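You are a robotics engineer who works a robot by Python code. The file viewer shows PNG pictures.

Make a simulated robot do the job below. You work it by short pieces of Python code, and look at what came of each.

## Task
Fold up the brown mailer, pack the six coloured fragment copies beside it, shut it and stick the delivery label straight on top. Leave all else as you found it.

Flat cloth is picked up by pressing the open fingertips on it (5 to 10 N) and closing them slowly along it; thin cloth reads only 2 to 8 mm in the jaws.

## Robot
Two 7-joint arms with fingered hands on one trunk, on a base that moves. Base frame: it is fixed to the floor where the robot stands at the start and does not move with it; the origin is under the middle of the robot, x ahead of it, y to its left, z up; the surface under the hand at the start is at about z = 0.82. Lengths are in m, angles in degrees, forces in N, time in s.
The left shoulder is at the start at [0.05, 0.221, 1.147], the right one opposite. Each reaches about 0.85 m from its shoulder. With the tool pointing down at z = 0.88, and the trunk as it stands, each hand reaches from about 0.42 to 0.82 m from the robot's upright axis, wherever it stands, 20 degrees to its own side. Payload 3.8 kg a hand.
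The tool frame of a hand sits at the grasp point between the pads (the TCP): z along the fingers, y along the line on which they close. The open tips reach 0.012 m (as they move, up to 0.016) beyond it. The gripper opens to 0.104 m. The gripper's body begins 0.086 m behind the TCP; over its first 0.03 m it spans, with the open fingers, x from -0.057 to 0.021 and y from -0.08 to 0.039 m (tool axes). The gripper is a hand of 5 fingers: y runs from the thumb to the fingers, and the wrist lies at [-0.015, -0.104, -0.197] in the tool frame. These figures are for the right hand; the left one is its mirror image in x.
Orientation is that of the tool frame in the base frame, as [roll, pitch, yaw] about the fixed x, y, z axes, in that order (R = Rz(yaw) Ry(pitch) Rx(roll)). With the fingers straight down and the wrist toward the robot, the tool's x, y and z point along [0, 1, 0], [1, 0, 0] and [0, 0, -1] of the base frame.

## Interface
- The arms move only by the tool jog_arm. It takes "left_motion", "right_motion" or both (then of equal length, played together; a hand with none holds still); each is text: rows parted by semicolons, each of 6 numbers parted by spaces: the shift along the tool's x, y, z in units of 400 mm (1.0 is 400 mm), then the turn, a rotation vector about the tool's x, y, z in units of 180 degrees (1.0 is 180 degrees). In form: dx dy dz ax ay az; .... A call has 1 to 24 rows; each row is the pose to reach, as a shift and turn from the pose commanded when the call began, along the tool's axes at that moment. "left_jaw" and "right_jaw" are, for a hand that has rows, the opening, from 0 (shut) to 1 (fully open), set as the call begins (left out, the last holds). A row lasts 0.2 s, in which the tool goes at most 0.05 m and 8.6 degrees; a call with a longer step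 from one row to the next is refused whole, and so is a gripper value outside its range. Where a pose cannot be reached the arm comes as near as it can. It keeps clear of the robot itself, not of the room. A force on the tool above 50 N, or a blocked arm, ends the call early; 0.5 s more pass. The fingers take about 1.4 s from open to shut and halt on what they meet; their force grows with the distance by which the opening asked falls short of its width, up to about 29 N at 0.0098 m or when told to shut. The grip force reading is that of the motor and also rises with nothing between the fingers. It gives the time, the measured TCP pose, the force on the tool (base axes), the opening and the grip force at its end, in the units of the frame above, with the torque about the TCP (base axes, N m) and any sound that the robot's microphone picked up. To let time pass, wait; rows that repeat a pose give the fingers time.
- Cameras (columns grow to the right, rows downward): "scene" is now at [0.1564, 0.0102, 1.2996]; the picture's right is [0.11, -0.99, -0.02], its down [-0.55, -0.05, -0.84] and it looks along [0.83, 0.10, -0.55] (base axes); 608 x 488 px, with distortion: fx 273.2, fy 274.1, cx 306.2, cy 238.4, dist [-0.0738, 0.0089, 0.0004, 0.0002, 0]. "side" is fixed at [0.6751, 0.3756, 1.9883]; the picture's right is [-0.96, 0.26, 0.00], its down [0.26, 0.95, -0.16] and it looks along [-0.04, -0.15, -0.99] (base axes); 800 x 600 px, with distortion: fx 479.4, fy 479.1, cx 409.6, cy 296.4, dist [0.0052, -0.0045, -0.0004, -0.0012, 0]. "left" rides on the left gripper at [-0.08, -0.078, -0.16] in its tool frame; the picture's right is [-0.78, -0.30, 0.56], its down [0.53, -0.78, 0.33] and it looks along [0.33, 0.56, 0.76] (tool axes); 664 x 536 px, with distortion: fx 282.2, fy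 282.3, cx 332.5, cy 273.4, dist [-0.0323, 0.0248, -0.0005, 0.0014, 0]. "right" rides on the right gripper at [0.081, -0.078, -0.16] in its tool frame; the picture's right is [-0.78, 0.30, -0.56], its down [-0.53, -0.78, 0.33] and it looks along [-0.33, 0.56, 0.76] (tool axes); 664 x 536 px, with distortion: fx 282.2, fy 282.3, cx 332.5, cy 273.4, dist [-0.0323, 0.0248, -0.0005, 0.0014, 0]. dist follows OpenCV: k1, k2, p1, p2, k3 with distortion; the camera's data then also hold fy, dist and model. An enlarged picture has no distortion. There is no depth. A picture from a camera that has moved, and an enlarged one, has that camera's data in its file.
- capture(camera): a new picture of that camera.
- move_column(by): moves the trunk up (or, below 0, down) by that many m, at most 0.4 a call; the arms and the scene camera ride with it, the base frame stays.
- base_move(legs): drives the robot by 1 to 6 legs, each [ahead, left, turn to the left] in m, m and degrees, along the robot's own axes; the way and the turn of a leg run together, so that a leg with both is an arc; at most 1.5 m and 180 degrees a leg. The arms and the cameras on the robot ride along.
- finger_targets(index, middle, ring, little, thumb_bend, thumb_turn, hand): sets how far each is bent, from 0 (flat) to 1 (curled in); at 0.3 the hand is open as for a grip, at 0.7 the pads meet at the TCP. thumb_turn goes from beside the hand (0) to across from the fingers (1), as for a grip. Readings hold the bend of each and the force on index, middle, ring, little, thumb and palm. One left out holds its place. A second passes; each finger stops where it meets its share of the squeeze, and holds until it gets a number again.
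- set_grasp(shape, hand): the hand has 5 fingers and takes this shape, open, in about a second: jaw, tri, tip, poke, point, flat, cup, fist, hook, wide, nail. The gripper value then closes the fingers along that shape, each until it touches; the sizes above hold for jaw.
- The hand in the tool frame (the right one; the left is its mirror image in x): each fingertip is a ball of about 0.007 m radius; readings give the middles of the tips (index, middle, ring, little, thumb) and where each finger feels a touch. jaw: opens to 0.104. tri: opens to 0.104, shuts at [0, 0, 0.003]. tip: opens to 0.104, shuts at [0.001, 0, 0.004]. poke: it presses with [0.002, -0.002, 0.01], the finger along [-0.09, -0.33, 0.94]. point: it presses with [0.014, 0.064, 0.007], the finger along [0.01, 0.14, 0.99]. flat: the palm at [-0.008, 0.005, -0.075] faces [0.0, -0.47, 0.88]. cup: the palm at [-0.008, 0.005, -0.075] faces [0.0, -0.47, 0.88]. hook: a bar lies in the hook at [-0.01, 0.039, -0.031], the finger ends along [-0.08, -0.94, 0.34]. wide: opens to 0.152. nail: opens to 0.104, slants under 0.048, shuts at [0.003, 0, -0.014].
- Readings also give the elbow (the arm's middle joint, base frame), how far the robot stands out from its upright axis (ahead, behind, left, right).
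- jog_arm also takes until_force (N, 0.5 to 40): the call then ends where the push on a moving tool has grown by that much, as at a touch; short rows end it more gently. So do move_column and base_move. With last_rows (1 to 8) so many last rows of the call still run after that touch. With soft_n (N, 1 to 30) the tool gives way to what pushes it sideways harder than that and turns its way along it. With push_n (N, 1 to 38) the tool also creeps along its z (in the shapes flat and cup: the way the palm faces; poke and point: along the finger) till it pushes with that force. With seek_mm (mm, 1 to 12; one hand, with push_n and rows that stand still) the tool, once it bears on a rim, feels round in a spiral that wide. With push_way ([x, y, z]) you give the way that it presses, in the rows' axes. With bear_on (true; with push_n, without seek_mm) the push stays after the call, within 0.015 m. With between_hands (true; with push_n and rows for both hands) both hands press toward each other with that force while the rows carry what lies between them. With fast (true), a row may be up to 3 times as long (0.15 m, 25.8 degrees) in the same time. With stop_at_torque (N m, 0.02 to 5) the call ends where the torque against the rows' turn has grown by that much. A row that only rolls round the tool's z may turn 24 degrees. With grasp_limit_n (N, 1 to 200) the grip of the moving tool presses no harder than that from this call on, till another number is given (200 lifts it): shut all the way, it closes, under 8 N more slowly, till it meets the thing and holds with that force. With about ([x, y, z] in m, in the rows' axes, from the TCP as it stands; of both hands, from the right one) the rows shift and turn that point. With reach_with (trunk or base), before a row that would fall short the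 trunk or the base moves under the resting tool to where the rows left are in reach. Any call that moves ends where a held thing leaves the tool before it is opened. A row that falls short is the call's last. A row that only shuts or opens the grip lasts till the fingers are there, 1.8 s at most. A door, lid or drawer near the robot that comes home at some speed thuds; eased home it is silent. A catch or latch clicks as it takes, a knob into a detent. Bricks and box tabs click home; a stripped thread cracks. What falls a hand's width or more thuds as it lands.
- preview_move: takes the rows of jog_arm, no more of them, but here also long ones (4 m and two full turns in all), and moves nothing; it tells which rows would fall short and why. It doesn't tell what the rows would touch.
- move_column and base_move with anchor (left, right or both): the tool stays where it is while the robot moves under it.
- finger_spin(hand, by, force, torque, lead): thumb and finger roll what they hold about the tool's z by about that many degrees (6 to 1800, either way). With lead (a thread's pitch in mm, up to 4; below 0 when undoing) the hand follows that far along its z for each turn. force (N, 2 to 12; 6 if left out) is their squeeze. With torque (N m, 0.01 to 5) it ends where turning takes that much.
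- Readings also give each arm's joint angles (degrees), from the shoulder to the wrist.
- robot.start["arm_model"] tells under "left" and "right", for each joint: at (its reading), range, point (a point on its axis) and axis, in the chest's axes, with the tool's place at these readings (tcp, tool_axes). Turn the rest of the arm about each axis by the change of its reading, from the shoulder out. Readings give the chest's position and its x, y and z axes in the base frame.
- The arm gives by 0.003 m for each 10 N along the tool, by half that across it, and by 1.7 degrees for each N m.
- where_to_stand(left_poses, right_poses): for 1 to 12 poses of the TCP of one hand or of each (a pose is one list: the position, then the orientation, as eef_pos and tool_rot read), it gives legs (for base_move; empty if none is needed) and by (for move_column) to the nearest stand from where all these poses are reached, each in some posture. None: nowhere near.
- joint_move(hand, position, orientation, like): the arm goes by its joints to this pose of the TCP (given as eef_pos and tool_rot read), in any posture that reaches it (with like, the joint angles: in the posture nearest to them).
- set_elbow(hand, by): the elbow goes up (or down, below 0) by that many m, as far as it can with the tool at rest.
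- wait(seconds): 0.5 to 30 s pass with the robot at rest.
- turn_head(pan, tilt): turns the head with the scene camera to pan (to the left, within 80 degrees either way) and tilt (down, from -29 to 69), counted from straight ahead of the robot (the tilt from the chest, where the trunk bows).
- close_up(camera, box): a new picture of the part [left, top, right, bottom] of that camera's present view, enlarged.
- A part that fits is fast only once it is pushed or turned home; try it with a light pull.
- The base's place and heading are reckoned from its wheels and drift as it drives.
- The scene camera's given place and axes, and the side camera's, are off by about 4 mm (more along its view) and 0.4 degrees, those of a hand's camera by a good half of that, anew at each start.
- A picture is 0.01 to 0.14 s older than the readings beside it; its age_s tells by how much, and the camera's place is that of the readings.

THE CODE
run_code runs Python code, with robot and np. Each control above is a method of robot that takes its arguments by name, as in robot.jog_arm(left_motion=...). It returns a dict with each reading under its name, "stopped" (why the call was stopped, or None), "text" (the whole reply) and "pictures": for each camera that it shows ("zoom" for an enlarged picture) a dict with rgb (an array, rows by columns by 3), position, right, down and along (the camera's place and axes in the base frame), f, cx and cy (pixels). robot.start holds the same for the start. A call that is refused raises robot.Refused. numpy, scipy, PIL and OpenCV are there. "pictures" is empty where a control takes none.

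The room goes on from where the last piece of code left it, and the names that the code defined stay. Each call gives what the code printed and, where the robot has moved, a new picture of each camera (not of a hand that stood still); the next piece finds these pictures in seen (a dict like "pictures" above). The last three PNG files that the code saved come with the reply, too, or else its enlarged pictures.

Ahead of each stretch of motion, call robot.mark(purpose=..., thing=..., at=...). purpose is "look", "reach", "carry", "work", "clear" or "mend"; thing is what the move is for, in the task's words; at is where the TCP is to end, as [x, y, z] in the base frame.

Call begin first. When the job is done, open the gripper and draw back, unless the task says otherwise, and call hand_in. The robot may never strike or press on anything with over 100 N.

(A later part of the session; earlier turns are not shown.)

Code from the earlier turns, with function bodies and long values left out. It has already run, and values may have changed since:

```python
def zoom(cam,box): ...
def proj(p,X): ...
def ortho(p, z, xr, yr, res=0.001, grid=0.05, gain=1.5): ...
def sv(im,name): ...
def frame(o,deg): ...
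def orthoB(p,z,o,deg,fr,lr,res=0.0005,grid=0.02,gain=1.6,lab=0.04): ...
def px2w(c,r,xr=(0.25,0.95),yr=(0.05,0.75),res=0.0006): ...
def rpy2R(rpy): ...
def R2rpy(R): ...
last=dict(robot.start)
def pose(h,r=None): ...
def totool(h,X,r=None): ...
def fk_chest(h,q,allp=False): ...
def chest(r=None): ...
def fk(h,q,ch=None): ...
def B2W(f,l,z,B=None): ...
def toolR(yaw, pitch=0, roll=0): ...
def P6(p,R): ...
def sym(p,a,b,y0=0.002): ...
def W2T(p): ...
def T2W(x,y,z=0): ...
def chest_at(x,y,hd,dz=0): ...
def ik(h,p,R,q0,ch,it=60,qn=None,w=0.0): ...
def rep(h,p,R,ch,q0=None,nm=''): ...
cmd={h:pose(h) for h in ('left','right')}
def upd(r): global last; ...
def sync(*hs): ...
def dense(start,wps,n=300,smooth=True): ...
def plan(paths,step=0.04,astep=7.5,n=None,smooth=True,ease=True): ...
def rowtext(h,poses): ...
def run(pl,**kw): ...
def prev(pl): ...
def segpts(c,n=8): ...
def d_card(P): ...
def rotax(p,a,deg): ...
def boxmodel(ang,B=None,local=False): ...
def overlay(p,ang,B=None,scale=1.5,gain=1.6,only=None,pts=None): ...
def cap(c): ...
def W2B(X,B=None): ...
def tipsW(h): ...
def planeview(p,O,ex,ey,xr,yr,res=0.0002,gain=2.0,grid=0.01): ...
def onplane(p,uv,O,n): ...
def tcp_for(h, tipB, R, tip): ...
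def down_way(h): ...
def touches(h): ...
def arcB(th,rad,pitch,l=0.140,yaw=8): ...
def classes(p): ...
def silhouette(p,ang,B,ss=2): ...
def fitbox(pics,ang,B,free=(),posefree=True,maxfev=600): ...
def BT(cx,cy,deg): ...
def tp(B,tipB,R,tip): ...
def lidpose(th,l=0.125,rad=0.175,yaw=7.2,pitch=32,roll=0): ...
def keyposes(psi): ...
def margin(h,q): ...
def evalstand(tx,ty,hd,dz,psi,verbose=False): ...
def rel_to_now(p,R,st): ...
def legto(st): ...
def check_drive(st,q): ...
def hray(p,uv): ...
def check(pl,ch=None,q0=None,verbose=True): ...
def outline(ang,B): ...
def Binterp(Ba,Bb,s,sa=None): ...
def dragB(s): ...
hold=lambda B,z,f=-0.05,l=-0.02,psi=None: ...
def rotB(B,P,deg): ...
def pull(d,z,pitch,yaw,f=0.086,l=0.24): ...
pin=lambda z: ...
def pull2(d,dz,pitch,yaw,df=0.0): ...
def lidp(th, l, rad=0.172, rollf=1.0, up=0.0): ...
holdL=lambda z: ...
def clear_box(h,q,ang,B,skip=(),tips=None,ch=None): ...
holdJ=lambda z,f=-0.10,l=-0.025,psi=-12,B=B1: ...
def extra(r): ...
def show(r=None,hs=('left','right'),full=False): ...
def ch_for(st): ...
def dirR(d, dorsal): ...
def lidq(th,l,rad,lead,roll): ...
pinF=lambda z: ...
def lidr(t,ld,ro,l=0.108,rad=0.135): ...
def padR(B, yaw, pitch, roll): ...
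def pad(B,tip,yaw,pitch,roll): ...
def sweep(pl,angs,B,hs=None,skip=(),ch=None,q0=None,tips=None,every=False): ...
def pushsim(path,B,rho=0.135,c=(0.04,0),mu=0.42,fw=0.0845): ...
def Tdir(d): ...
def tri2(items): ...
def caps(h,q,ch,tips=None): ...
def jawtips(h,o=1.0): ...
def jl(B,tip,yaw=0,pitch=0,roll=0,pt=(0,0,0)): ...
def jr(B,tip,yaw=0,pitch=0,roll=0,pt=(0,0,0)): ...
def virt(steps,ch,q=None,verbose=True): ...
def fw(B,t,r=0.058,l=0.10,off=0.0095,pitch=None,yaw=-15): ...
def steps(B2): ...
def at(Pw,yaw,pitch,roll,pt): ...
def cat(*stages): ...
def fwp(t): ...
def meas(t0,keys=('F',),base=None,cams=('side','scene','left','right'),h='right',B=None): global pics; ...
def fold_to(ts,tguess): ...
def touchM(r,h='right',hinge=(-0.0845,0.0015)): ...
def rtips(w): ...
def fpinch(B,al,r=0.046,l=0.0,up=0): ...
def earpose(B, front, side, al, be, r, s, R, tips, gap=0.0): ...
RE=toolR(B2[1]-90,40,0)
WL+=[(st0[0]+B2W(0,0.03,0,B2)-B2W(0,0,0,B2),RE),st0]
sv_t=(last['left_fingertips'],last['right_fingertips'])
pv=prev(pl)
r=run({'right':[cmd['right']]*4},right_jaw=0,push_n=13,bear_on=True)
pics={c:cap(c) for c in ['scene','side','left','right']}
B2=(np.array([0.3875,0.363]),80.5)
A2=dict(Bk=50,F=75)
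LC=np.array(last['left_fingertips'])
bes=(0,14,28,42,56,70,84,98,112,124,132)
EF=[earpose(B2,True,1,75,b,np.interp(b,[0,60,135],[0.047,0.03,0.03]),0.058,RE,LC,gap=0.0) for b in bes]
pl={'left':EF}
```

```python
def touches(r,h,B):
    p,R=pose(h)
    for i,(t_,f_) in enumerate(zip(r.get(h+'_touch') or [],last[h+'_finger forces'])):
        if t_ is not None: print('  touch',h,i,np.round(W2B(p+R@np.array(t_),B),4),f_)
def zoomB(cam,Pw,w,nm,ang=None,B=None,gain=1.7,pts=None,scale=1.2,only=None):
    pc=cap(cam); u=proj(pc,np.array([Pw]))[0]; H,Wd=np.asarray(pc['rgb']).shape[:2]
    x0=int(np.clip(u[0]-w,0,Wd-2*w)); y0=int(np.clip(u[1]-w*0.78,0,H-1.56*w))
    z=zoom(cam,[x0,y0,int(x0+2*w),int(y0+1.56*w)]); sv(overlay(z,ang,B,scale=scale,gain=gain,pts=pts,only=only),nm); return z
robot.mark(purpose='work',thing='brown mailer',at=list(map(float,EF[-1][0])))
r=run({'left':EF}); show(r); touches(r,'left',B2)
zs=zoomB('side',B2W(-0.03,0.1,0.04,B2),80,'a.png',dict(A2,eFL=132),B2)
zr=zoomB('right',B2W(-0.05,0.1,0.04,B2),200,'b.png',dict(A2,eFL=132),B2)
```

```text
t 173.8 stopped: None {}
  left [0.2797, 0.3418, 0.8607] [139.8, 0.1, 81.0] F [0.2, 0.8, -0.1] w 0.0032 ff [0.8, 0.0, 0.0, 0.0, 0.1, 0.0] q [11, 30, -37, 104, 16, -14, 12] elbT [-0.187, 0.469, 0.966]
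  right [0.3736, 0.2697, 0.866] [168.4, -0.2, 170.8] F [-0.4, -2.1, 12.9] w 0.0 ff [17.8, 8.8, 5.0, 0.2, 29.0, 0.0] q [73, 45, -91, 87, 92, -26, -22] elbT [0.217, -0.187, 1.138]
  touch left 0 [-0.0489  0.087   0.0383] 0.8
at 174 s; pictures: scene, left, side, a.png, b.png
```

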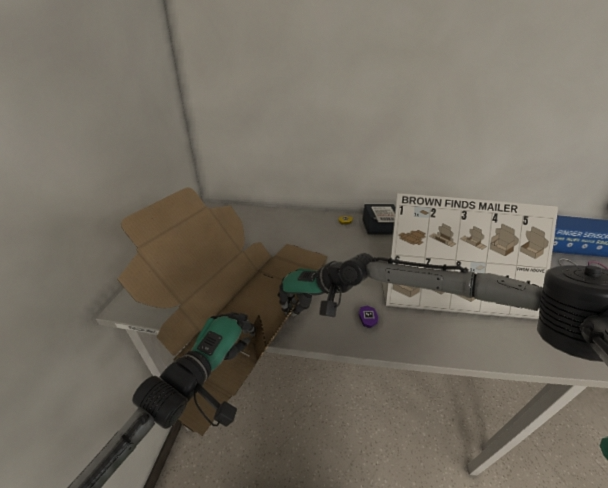

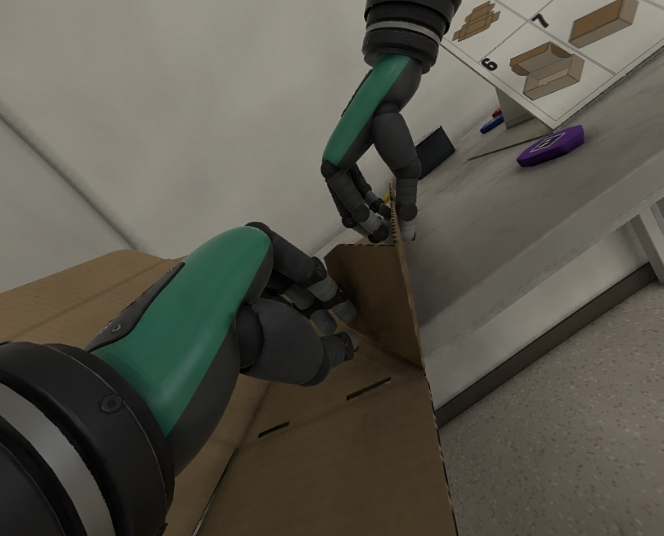

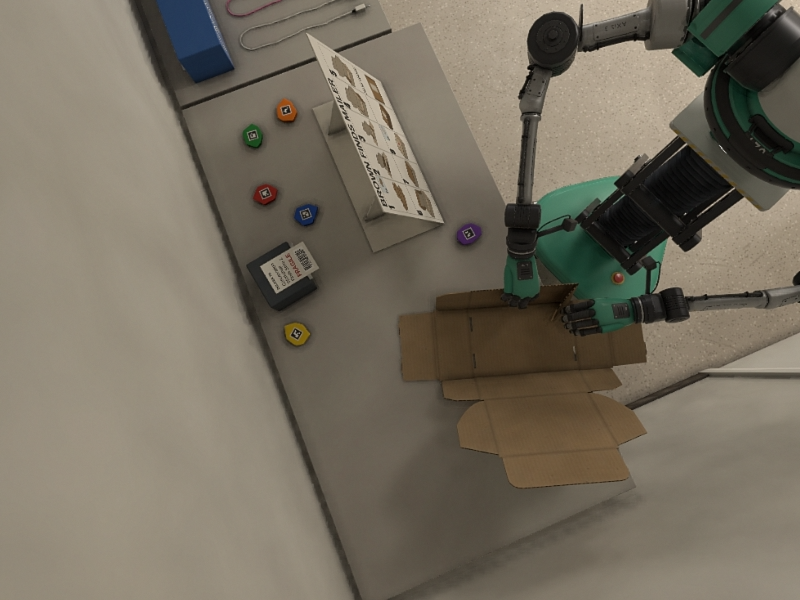

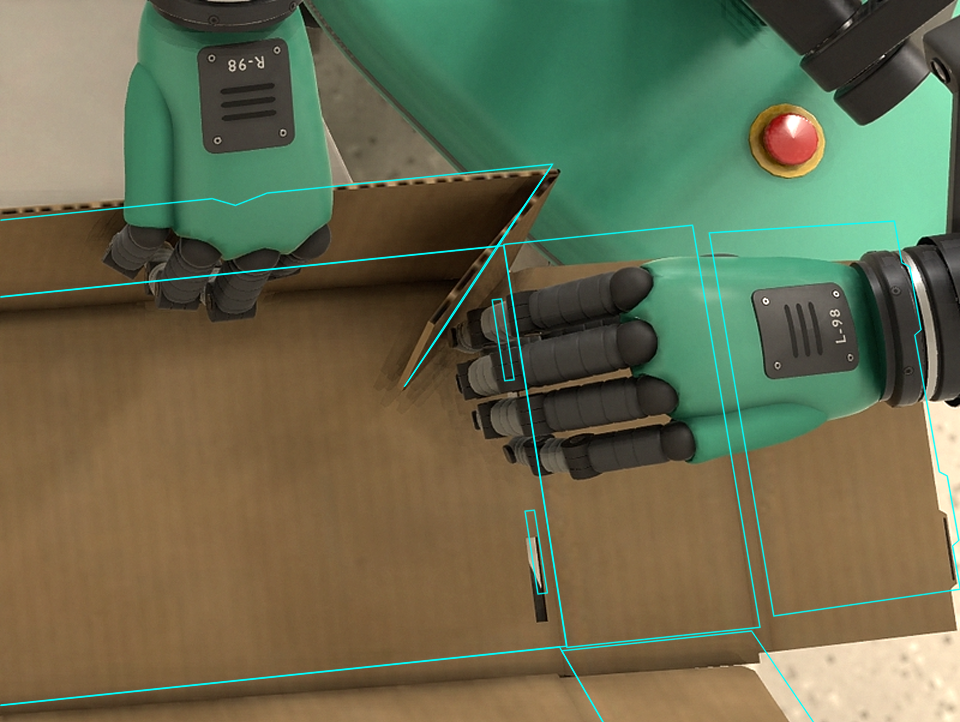

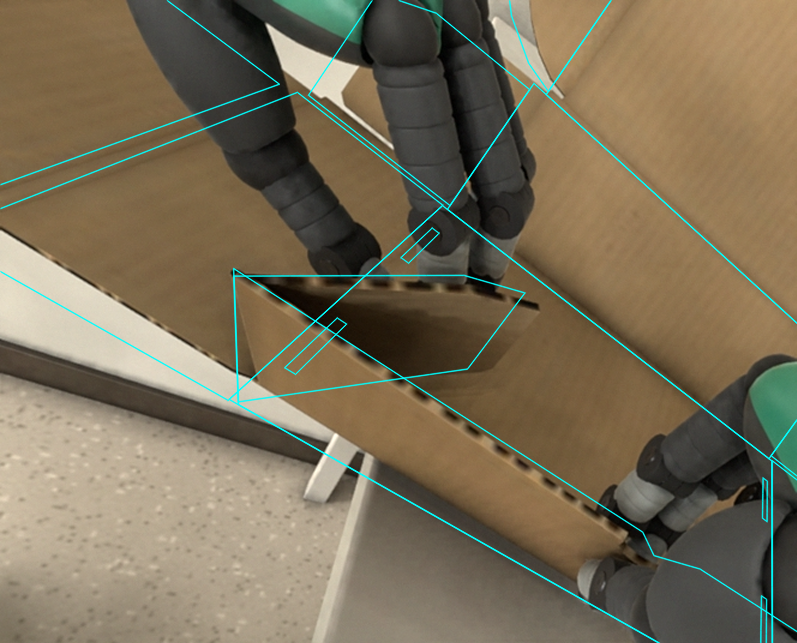

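```python
pics={c:cap(c) for c in ['scene','side','left','right']}
Bg=(np.array([0.390,0.369]),78.5)
for sel in (['right'],['side'],['left'],['scene'],['right','side','left']): print(sel,fitbox([pics[c] for c in sel],dict(Bk=50,F=68,eFL=132,oL=-1),Bg,free=('F',),posefree=True))
a_,Bq=fitbox([pics[c] for c in ('right','side','left')],dict(Bk=50,F=68,eFL=132,oL=-1),Bg,free=('F',),posefree=True)
print(np.round(W2B(tipsW('right'),Bq),4))
zs=zoomB('side',B2W(-0.03,0.1,0.04,B2),80,'a.png',a_,Bq)
sv(overlay(pics['left'],a_,Bq),'b.png'); sv(overlay(pics['right'],a_,Bq),'c.png')
```

```text
['right'] ({'Bk': 50.0, 'F': 71.6, 'eFL': 132.0, 'oL': -1.0}, (array([0.3926, 0.3676]), 78.15))
['side'] ({'Bk': 50.0, 'F': 68.9, 'eFL': 132.0, 'oL': -1.0}, (array([0.3901, 0.3659]), 79.37))
['left'] ({'Bk': 50.0, 'F': 73.2, 'eFL': 132.0, 'oL': -1.0}, (array([0.3941, 0.36  ]), 77.8))
['scene'] ({'Bk': 50.0, 'F': 67.4, 'eFL': 132.0, 'oL': -1.0}, (array([0.395 , 0.3724]), 78.72))
['right', 'side', 'left'] ({'Bk': 50.0, 'F': 71.9, 'eFL': 132.0, 'oL': -1.0}, (array([0.3916, 0.3635]), 78.58))
[[-0.0906  0.0049  0.0426]
 [-0.0913 -0.0108  0.0441]
 [-0.0915 -0.0273  0.0472]
 [-0.0958 -0.0439  0.0586]
 [-0.1017  0.0008  0.0423]]
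at 174 s; pictures: a.png, b.png, c.png
```

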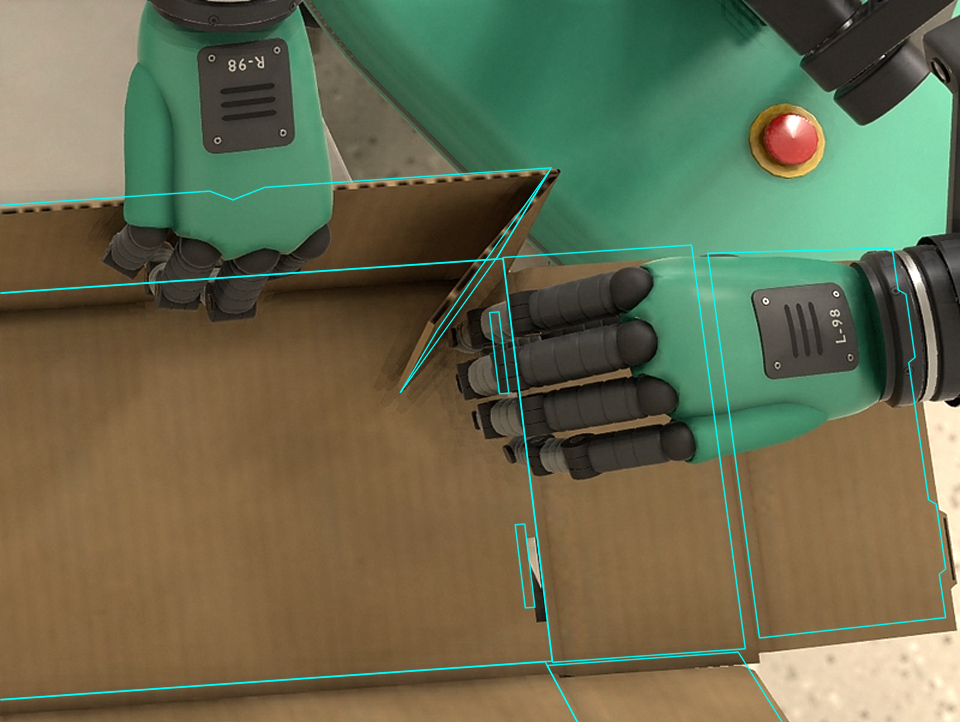

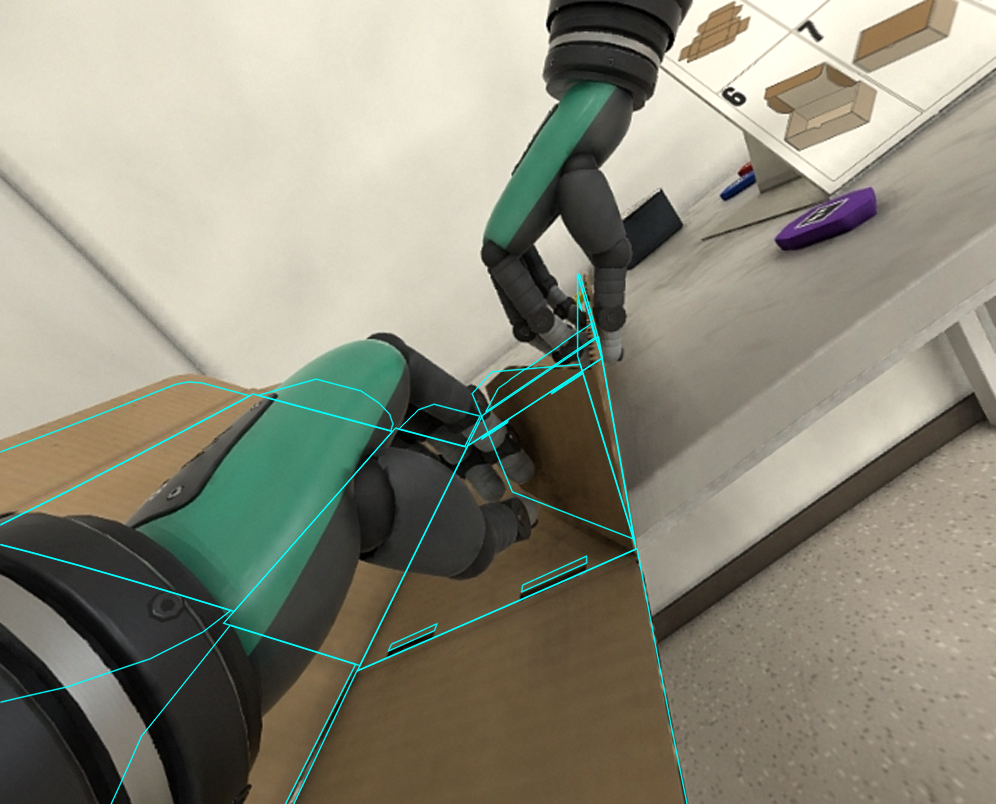

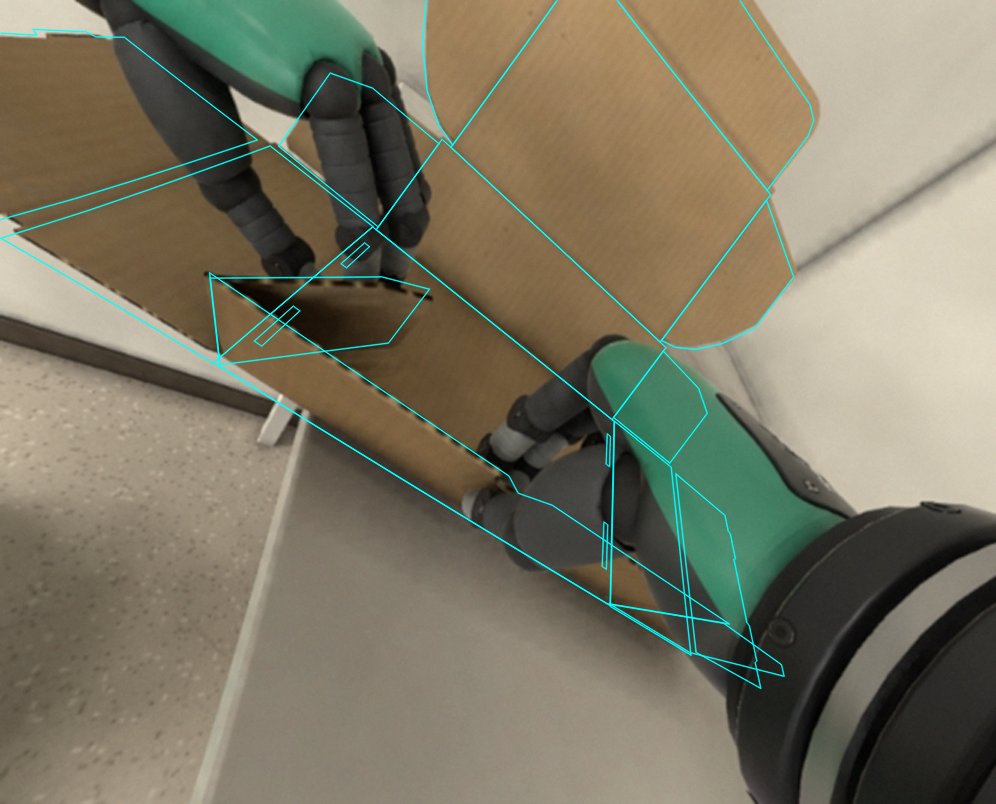

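```python
B2=(np.array([0.3895,0.365]),78.5); A2=dict(Bk=50,F=70); sync('left')
RE=toolR(B2[1]-90,42,0); RB=toolR(B2[1]-90,52,0)
ov=[earpose(B2,True,1,70,b,0.03,0.058,RE,LC) for b in (138,145)]
print([np.round(W2B(p,B2),3) for p,R in [cmd['left']]+ov])
stB=earpose(B2,False,1,50,0,0.05,0.062,RB,LC,gap=0.02)
print(np.round(W2B(stB[0],B2),3))
pl=plan({'left':ov},n=2); q=check(pl); sweep(pl,dict(A2,eFL=145),B2,skip=('eFL',))
robot.mark(purpose='work',thing='brown mailer',at=list(map(float,ov[-1][0])))
r=run(pl); show(r); touches(r,'left',B2)
zs=zoomB('side',B2W(-0.03,0.1,0.04,B2),80,'a.png',dict(A2,eFL=145),B2)
```

```text
[array([-0.045,  0.103,  0.041]), array([-0.046,  0.097,  0.043]), array([-0.051,  0.092,  0.041])]
[0.145 0.196 0.018]
2 rows {'ik_left': (-0.0, 1, 0.0), 'lim_left': (40.815, 0), 'wall': (0.191, 0, 'left', 'elbow'), 'backwall': (0.551, 0, 'right', 'f3'), 'card': (0.159, 1, 'right', 'j6'), 'table': (0.076, 1, 'left', 'thenar'), 'hands': (0.067, 1, 'f0', 'f0')} {'left': [14, 31, -41, 102, 19, -10, 11]}
left [(1, 0.024, 'thumb', 'base'), (0, 0.026, 'thumb', 'base')]
t 174.7 stopped: None {}
  left [0.2916, 0.3342, 0.8618] [137.9, -0.3, 78.4] F [-0.8, 0.4, 0.4] w 0.0038 ff [0.7, 0.1, 0.0, 0.0, 0.0, 0.1] q [15, 31, -41, 102, 19, -10, 11] elbT [-0.173, 0.479, 0.97]
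  right [0.3736, 0.2695, 0.8659] [168.4, -0.2, 170.8] F [-2.2, -1.0, 11.6] w 0.0 ff [17.8, 8.9, 5.0, 0.1, 29.4, 0.0] q [73, 45, -91, 87, 92, -26, -22] elbT [0.217, -0.187, 1.138]
  touch left 0 [-0.0595  0.0756  0.0384] 0.7
at 175 s; pictures: scene, left, side, a.png
```

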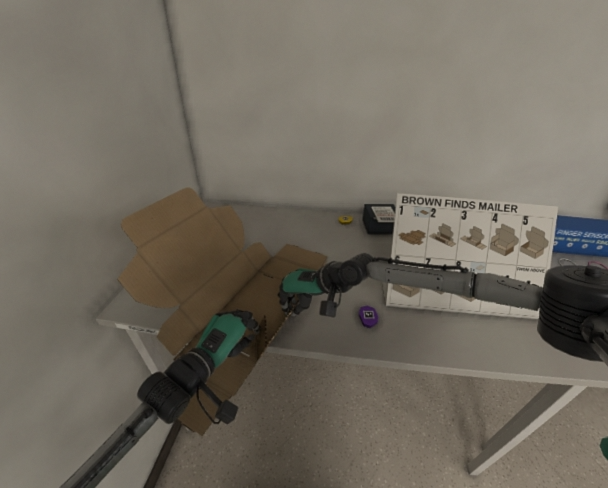

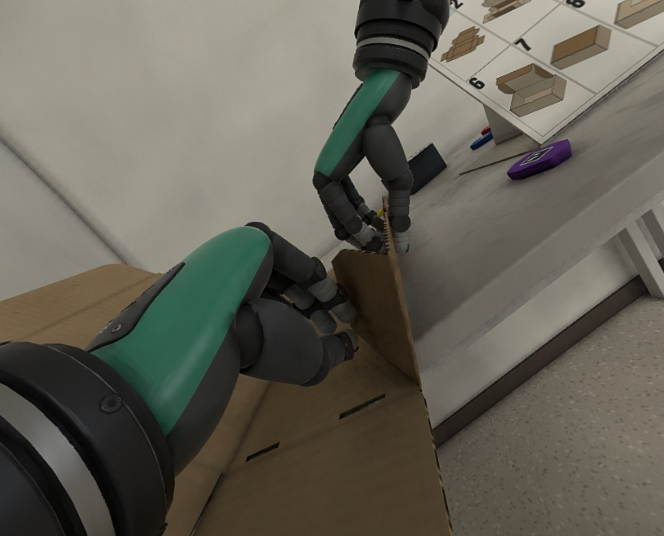

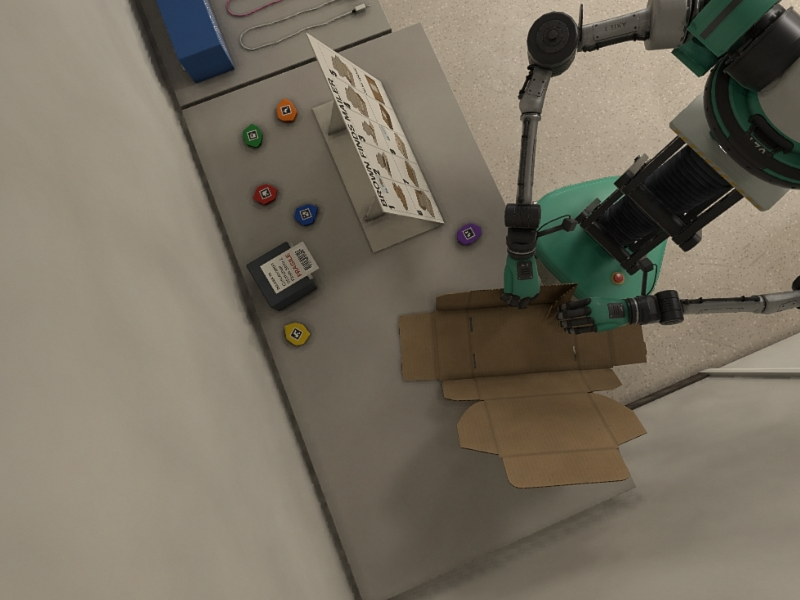

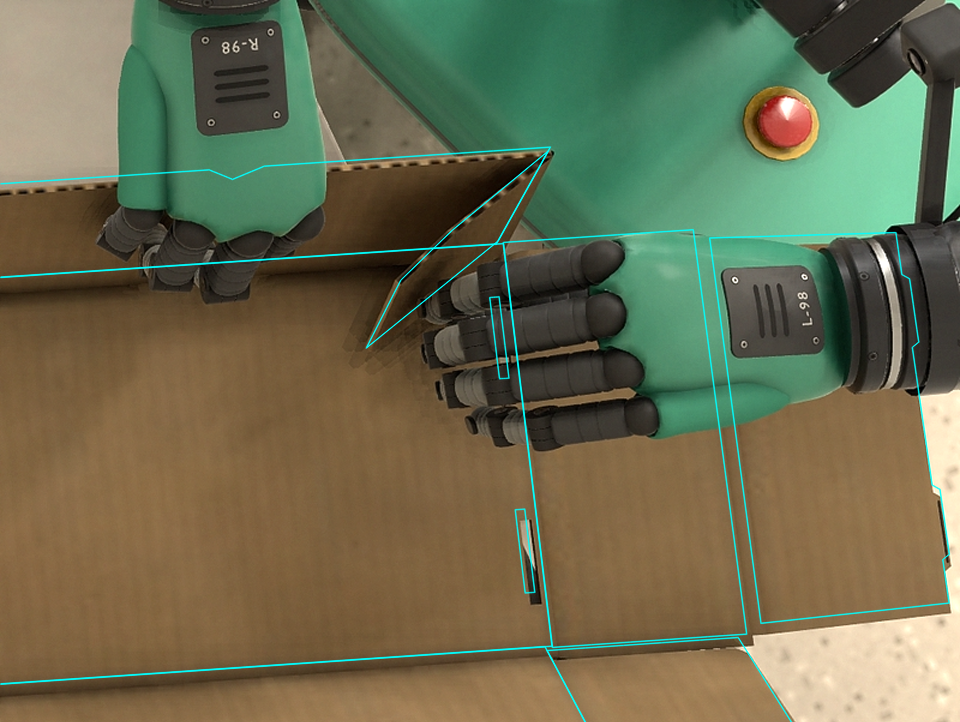

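```python
stB=(B2W(0.152,0.192,0.03,B2),RB)
pl=cat(({'left':[jl(B2,(-0.042,0.112,0.043),0,42),jl(B2,(-0.045,0.15,0.042),0,43),jl(B2,(-0.035,0.185,0.042),0,45)]},dict(step=0.022,ease=False)),
       ({'left':[jl(B2,(0.04,0.232,0.04),0,50),jl(B2,(0.125,0.238,0.033),0,52),stB]},dict(step=0.04)))
q=check(pl); sweep(pl,dict(A2,eFL=85),B2,skip=('eFL',),every=True); pv=prev(pl); print(pv[:60])
if pv.startswith('every row'):
    robot.mark(purpose='reach',thing='brown mailer',at=list(map(float,stB[0])))
    r=run(pl); show(r)
    zs=zoomB('side',B2W(0.0,0.1,0.04,B2),90,'a.png',dict(A2,eFL=85),B2)
    sv(overlay(cap('right'),dict(A2,eFL=85),B2),'b.png')
```

```text
12 rows {'ik_left': (-0.0, 11, 0.0), 'lim_left': (31.149, 4), 'wall': (0.087, 10, 'left', 'j6'), 'backwall': (0.551, 11, 'right', 'f3'), 'card': (0.158, 0, 'right', 'j6'), 'table': (0.087, 0, 'left', 'thenar'), 'hands': (0.086, 0, 'f0', 'f0')} {'left': [23, 53, -47, 78, 13, 32, 38]}
left [(0, 0.026, 'thumb', 'base'), (1, 0.025, 'thumb', 'base'), (2, 0.025, 'thumb', 'oL'), (3, 0.025, 'thumb', 'oL'), (4, 0.024, 'thumb', 'oL'), (5, 0.024, 'thumb', 'oL'), (6, 0.023, 'thumb', 'iL'), (7, 0.022, 'thumb', 'iL'), (8, 0.019, 'thumb', 'iL'), (9, 0.017, 'f1', 'eBL'), (10, 0.005, 'f0', 'eBL'), (11, 0.007, 'f0', 'eBL')]
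every row is in reach
left fingertips at the last pose, as n
t 177.5 stopped: None {}
  left [0.234, 0.555, 0.8512] [127.9, 0.0, 78.4] F [-0.1, -0.7, -0.4] w 0.0037 ff [0.0, 0.0, 0.1, 0.0, 0.1, 0.1] q [24, 52, -47, 77, 12, 32, 40] elbT [-0.188, 0.566, 1.044]
  right [0.3737, 0.2696, 0.8659] [168.3, -0.1, 171.0] F [-1.6, -1.3, 13.4] w 0.0 ff [18.0, 9.0, 5.1, 0.2, 28.9, 0.0] q [73, 45, -91, 87, 93, -26, -22] elbT [0.216, -0.184, 1.14]
at 178 s; pictures: scene, left, side, a.png, b.png
```

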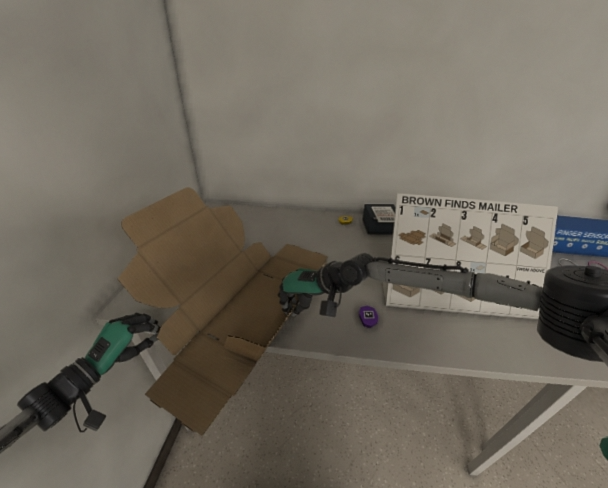

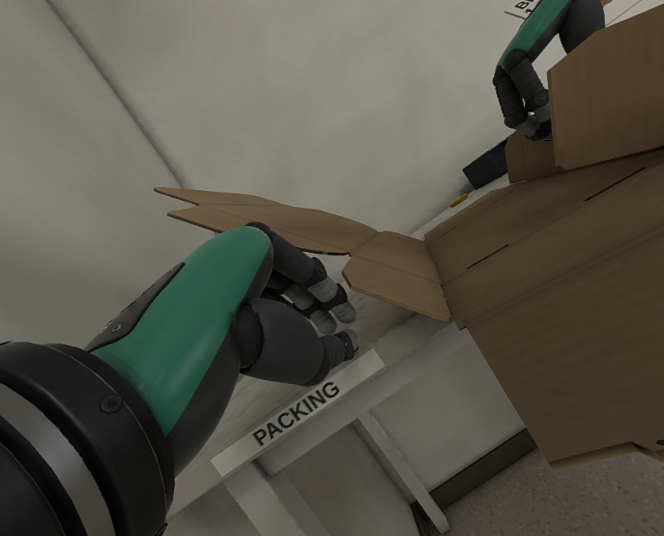

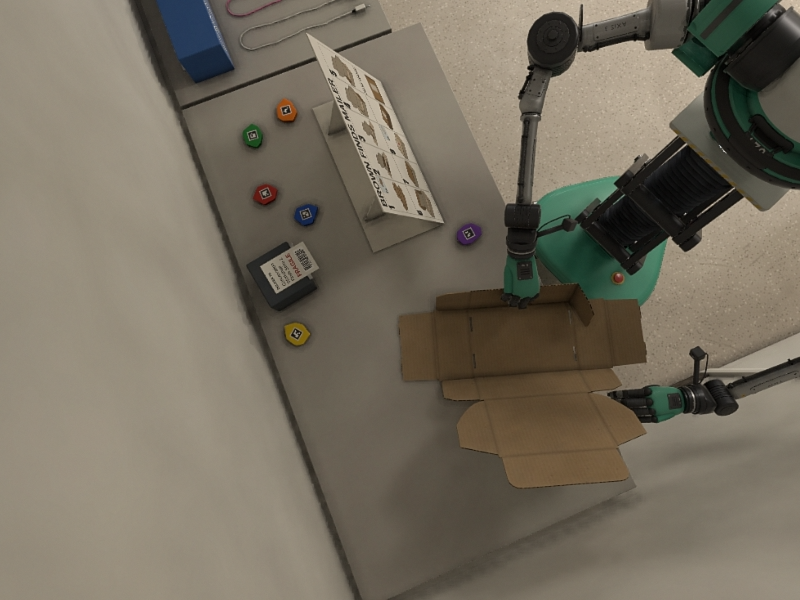

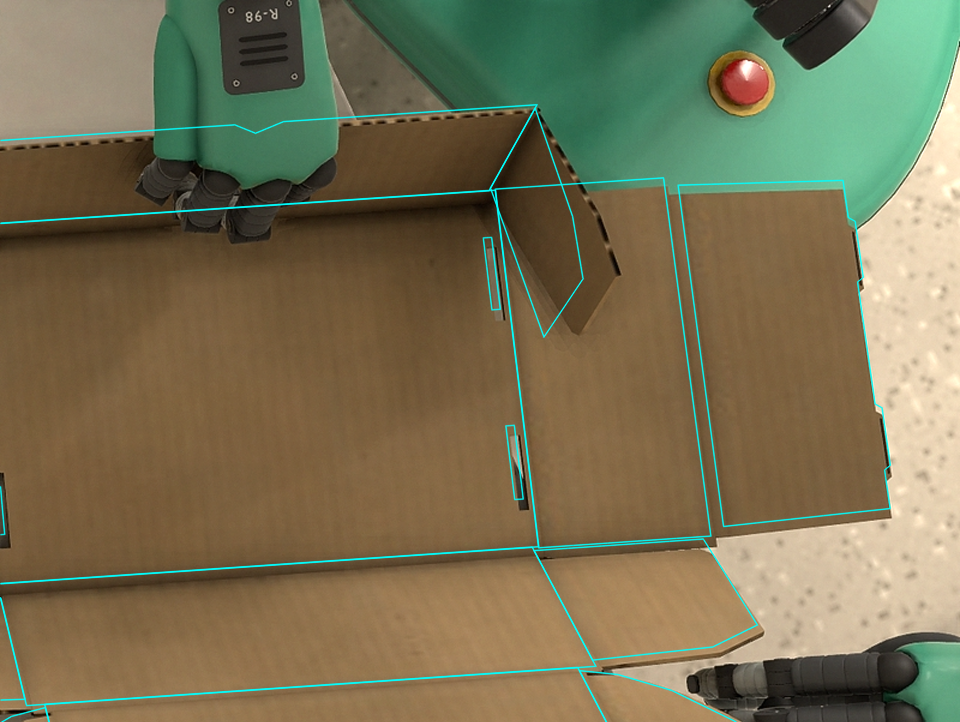

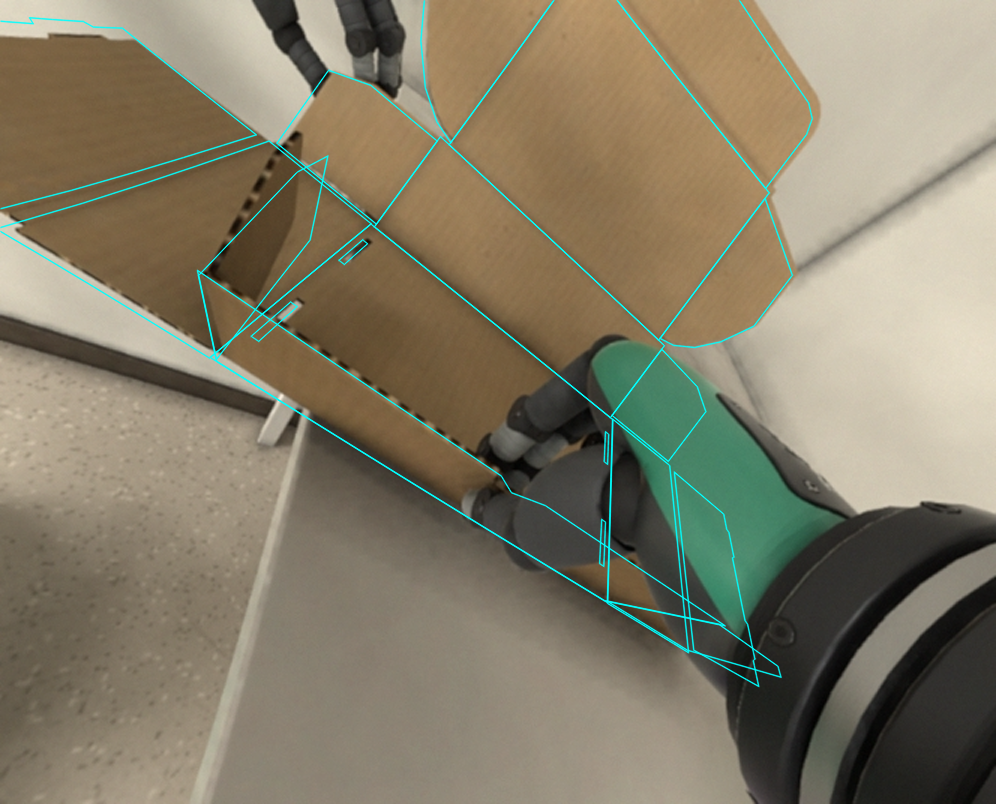

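```python
A2=dict(Bk=50,F=72,eFL=73); sync('left')
tabB=[(2,57,0.052),(8,65,0.052),(20,70,0.052),(35,71,0.05),(50,70,0.045),(65,67,0.04),(80,65,0.035),(95,64,0.03),(110,62,0.028),(124,61,0.027),(136,60,0.027),(146,59,0.027),(153,58,0.027)]
EB=[]
for b,al,rr in tabB:
    Rb=toolR(B2[1]-90+np.interp(b,[60,150],[0,14]),np.interp(b,[0,60,150],[52,50,42]),0)
    EB.append(earpose(B2,False,1,al,b,rr,0.057,Rb,LC))
pl={'left':EB}; q=check(pl); angs=[dict(A2,Bk=al,eBL=b) for b,al,rr in tabB]
sweep(pl,angs,B2,every=True); sweep(pl,angs,B2,skip=('eBL',),every=True)
for p,R in EB: print(np.round(W2B(p,B2),3),end=' ')
print(prev(pl)[:100])
```

```text
13 rows {'ik_left': (-0.0, 12, 0.0), 'lim_left': (42.986, 7), 'wall': (0.113, 0, 'left', 'j6'), 'backwall': (0.551, 12, 'right', 'f3'), 'card': (0.159, 12, 'right', 'j6'), 'table': (0.044, 12, 'left', 'thenar'), 'hands': (0.11, 12, 'f0', 'f0')} {'left': [13, 21, -29, 93, 7, -12, 16]}
left [(0, -0.008, 'f0', 'eBL'), (1, -0.008, 'f0', 'eBL'), (2, -0.005, 'f0', 'eBL'), (3, -0.003, 'f0', 'eBL'), (4, -0.002, 'f0', 'eBL'), (5, -0.001, 'f0', 'eBL'), (6, -0.002, 'f1', 'eBL'), (7, -0.003, 'f1', 'eBL'), (8, -0.001, 'f1', 'eBL'), (9, 0.001, 'f2', 'eBL'), (10, 0.001, 'f2', 'eBL'), (11, 0.001, 'f2', 'eBL'), (12, 0.001, 'f3', 'eBL')]
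left [(0, 0.021, 'f1', 'dL'), (1, 0.02, 'f1', 'dL'), (2, 0.021, 'f1', 'dL'), (3, 0.019, 'f2', 'dL'), (4, 0.023, 'f2', 'dL'), (5, 0.024, 'f3', 'dL'), (6, 0.03, 'f3', 'dL'), (7, 0.03, 'f3', 'Bk'), (8, 0.03, 'thumb', 'base'), (9, 0.026, 'thumb', 'base'), (10, 0.021, 'thenar', 'eFL'), (11, 0.018, 'thumb', 'base'), (12, 0.014, 'thumb', 'base')]
[0.125 0.191 0.038] [0.113 0.191 0.045] [0.098 0.19  0.051] [0.083 0.185 0.054] [0.069 0.177 0.053] [0.059 0.167 0.054] [0.048 0.153 0.053] [0.037 0.137 0.05 ] [0.03  0.121 0.048] [0.028 0.104 0.044] [0.03 0.09 0.04] [0.033 0.08  0.035] [0.037 0.074 0.032] every row is in reach
left fingertips at the last pose, as now bent (base frame): [[0.332, 0.408, 0.
at 178 s; pictures: scene, side
```

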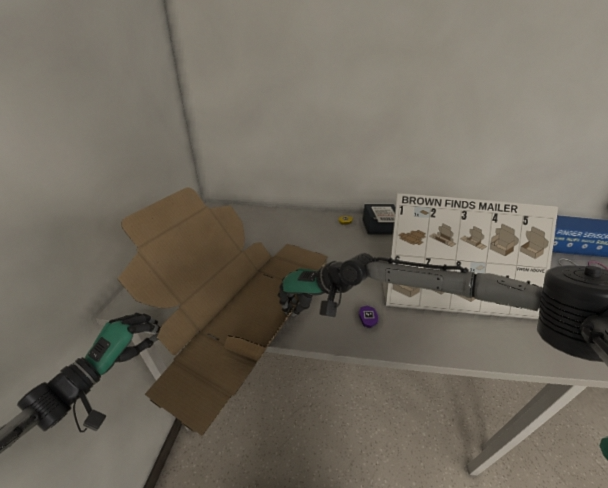

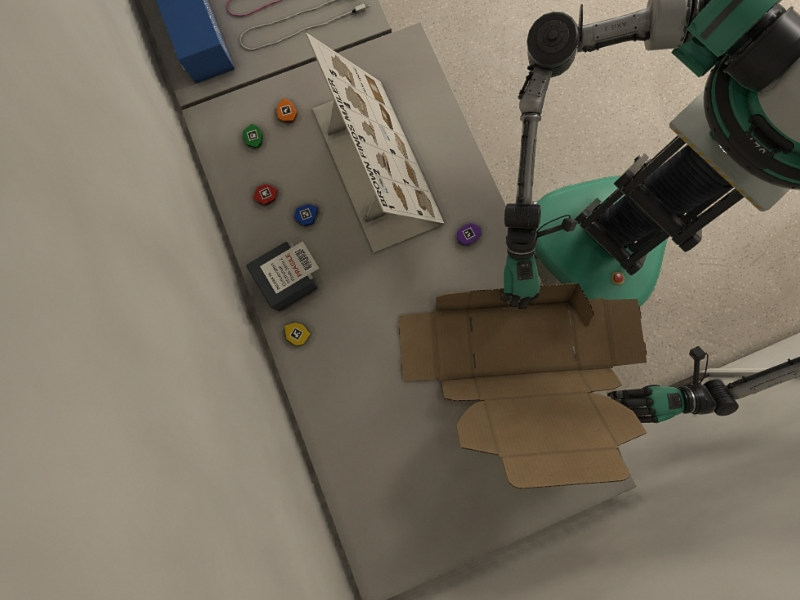

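```python
robot.mark(purpose='work',thing='brown mailer',at=list(map(float,EB[8][0])))
r=run({'left':EB[:9]}); show(r); touches(r,'left',B2)
pics={c:cap(c) for c in ['scene','side','left','right']}
a_,Bq=fitbox([pics[c] for c in ('right','side','left')],dict(A2,Bk=62,eBL=110,oL=-1),B2,free=('F','Bk'),posefree=True); print(a_,Bq)
zs=zoomB('side',B2W(0.0,0.1,0.04,B2),90,'a.png',a_,Bq)
sv(overlay(pics['right'],a_,Bq),'b.png')
```

```text
t 179.8 stopped: None {}
  left [0.2758, 0.4163, 0.8676] [134.5, 0.0, 86.1] F [-0.1, -0.1, 0.2] w 0.0025 ff [0.0, 0.5, 0.1, 0.0, 0.0, 0.1] q [9, 34, -32, 101, 12, -4, 20] elbT [-0.202, 0.49, 0.976]
  right [0.3737, 0.2695, 0.8658] [168.3, -0.1, 171.0] F [-1.2, -1.5, 12.1] w 0.0 ff [18.2, 8.5, 5.0, 0.1, 28.9, 0.0] q [73, 45, -91, 87, 93, -26, -22] elbT [0.216, -0.184, 1.14]
  touch left 1 [0.0425 0.1028 0.0667] 0.5
{'Bk': 74.1, 'F': 68.3, 'eFL': 73.0, 'eBL': 110.0, 'oL': -1.0} (array([0.3831, 0.3668]), 77.6)
at 180 s; pictures: scene, left, side, a.png, b.png
```

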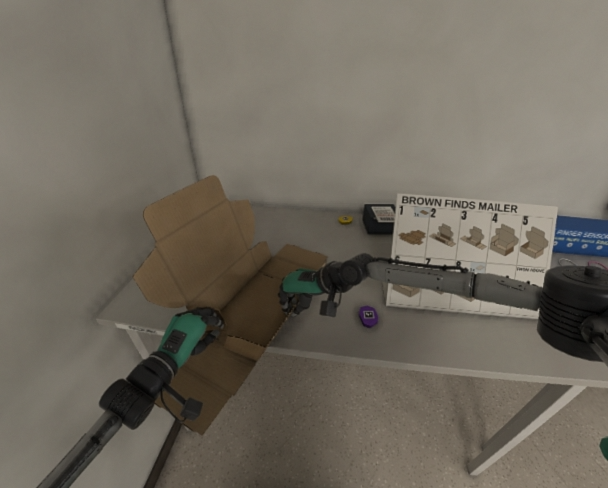

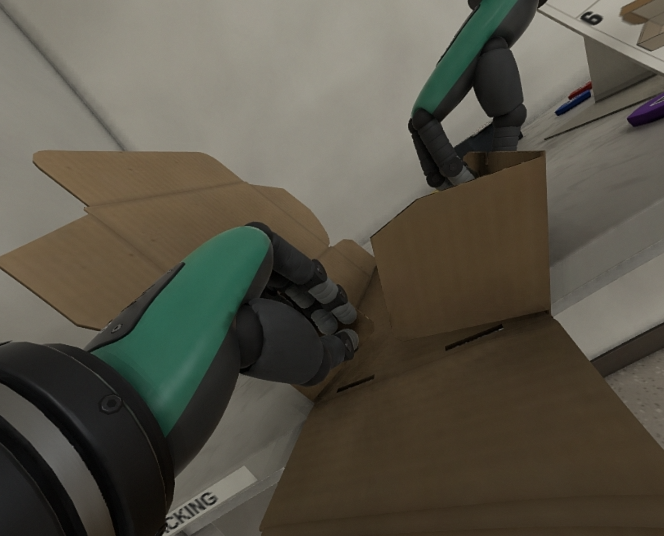

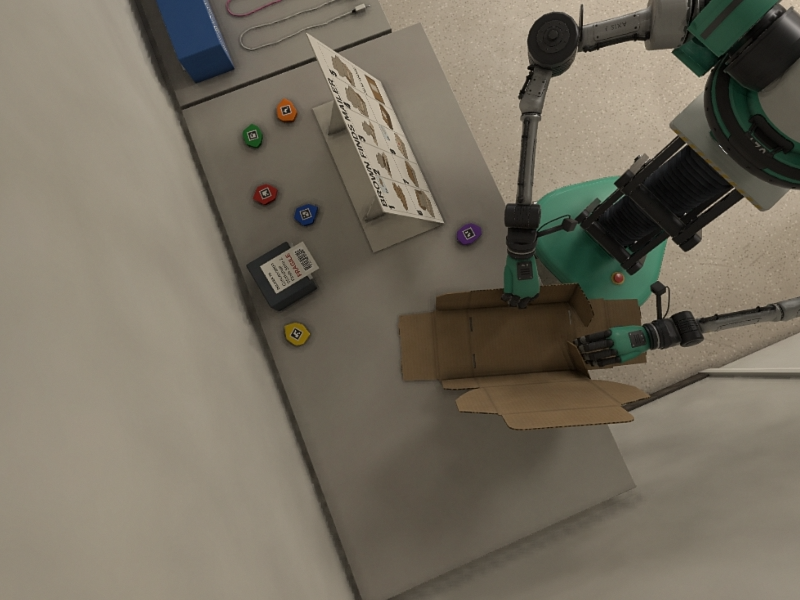

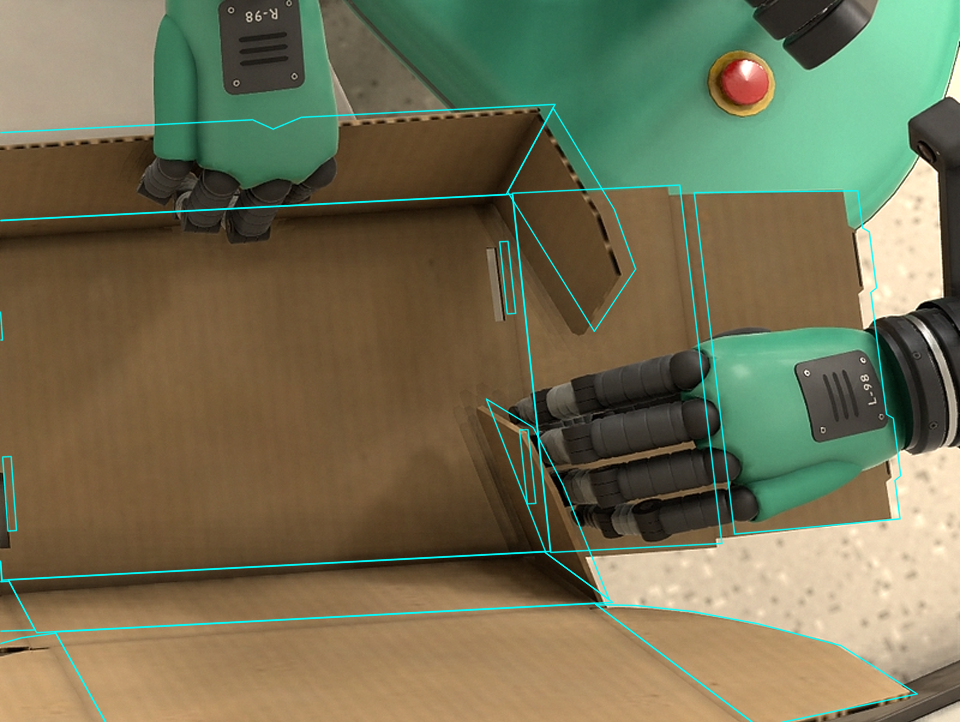

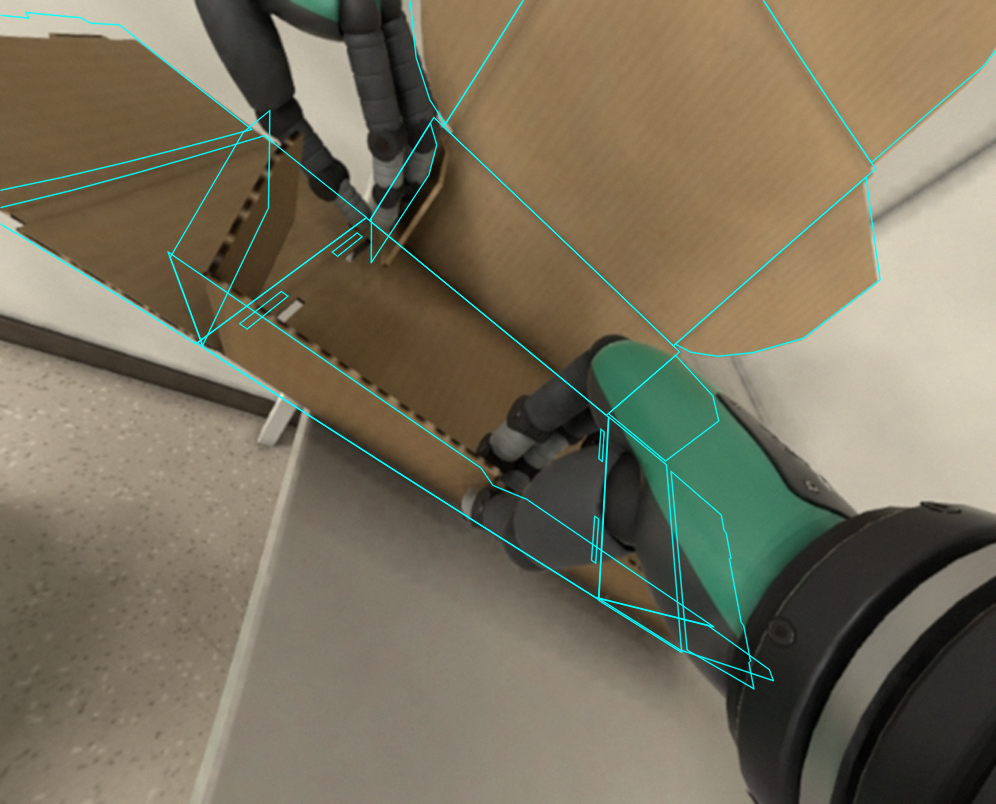

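```python
tabB2=[(122,73,0.028),(134,71,0.025),(145,70,0.024),(154,69,0.024)]
EB2=[earpose(B2,False,1,al,b,rr,0.058,toolR(B2[1]-90+np.interp(b,[60,150],[0,14]),np.interp(b,[0,60,150],[52,50,42]),0),LC) for b,al,rr in tabB2]
pl={'left':EB2}; q=check(pl); angs=[dict(A2,Bk=al,eBL=b) for b,al,rr in tabB2]
sweep(pl,angs,B2,every=True); sweep(pl,angs,B2,skip=('eBL',),every=True)
robot.mark(purpose='work',thing='brown mailer',at=list(map(float,EB2[-1][0])))
r=run(pl); show(r); touches(r,'left',B2)
pics={c:cap(c) for c in ['scene','side','left','right']}
a_,Bq=fitbox([pics[c] for c in ('right','side','left')],dict(A2,Bk=70,eBL=154,oL=-1),B2,free=('Bk',),posefree=False); print(a_,Bq)
zs=zoomB('side',B2W(0.0,0.1,0.04,B2),90,'a.png',a_,Bq)
sv(overlay(pics['right'],a_,Bq),'b.png')
```

```text
4 rows {'ik_left': (-0.0, 3, 0.0), 'lim_left': (41.287, 3), 'wall': (0.209, 0, 'left', 'elbow'), 'backwall': (0.551, 3, 'right', 'f3'), 'card': (0.158, 3, 'right', 'j6'), 'table': (0.037, 3, 'left', 'thenar'), 'hands': (0.1, 3, 'f0', 'f0')} {'left': [12, 18, -29, 92, 5, -12, 16]}
left [(0, 0.0, 'f1', 'eBL'), (1, 0.001, 'f2', 'eBL'), (2, 0.001, 'f3', 'eBL'), (3, 0.001, 'f3', 'eBL')]
left [(0, 0.012, 'thumb', 'eFL'), (1, 0.007, 'thenar', 'eFL'), (2, 0.006, 'thenar', 'eFL'), (3, 0.006, 'thumb', 'base')]
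t 181.1 stopped: None {}
  left [0.3241, 0.4014, 0.8415] [137.9, -0.2, 92.2] F [-1.5, -0.1, 0.3] w 0.0025 ff [0.0, 0.0, 0.0, 0.4, 0.0, 0.1] q [12, 18, -29, 92, 4, -12, 16] elbT [-0.164, 0.424, 0.945]
  right [0.3738, 0.2695, 0.8657] [168.2, -0.1, 170.8] F [-2.8, -2.3, 13.2] w 0.0 ff [18.2, 8.6, 5.2, 0.1, 28.9, 0.0] q [73, 45, -91, 87, 93, -26, -22] elbT [0.216, -0.184, 1.14]
  touch left 3 [0.0676 0.0785 0.0312] 0.4
{'Bk': 65.4, 'F': 72.0, 'eFL': 73.0, 'eBL': 154.0, 'oL': -1.0} (array([0.3895, 0.365 ]), 78.5)
at 181 s; pictures: scene, left, side, a.png, b.png
```

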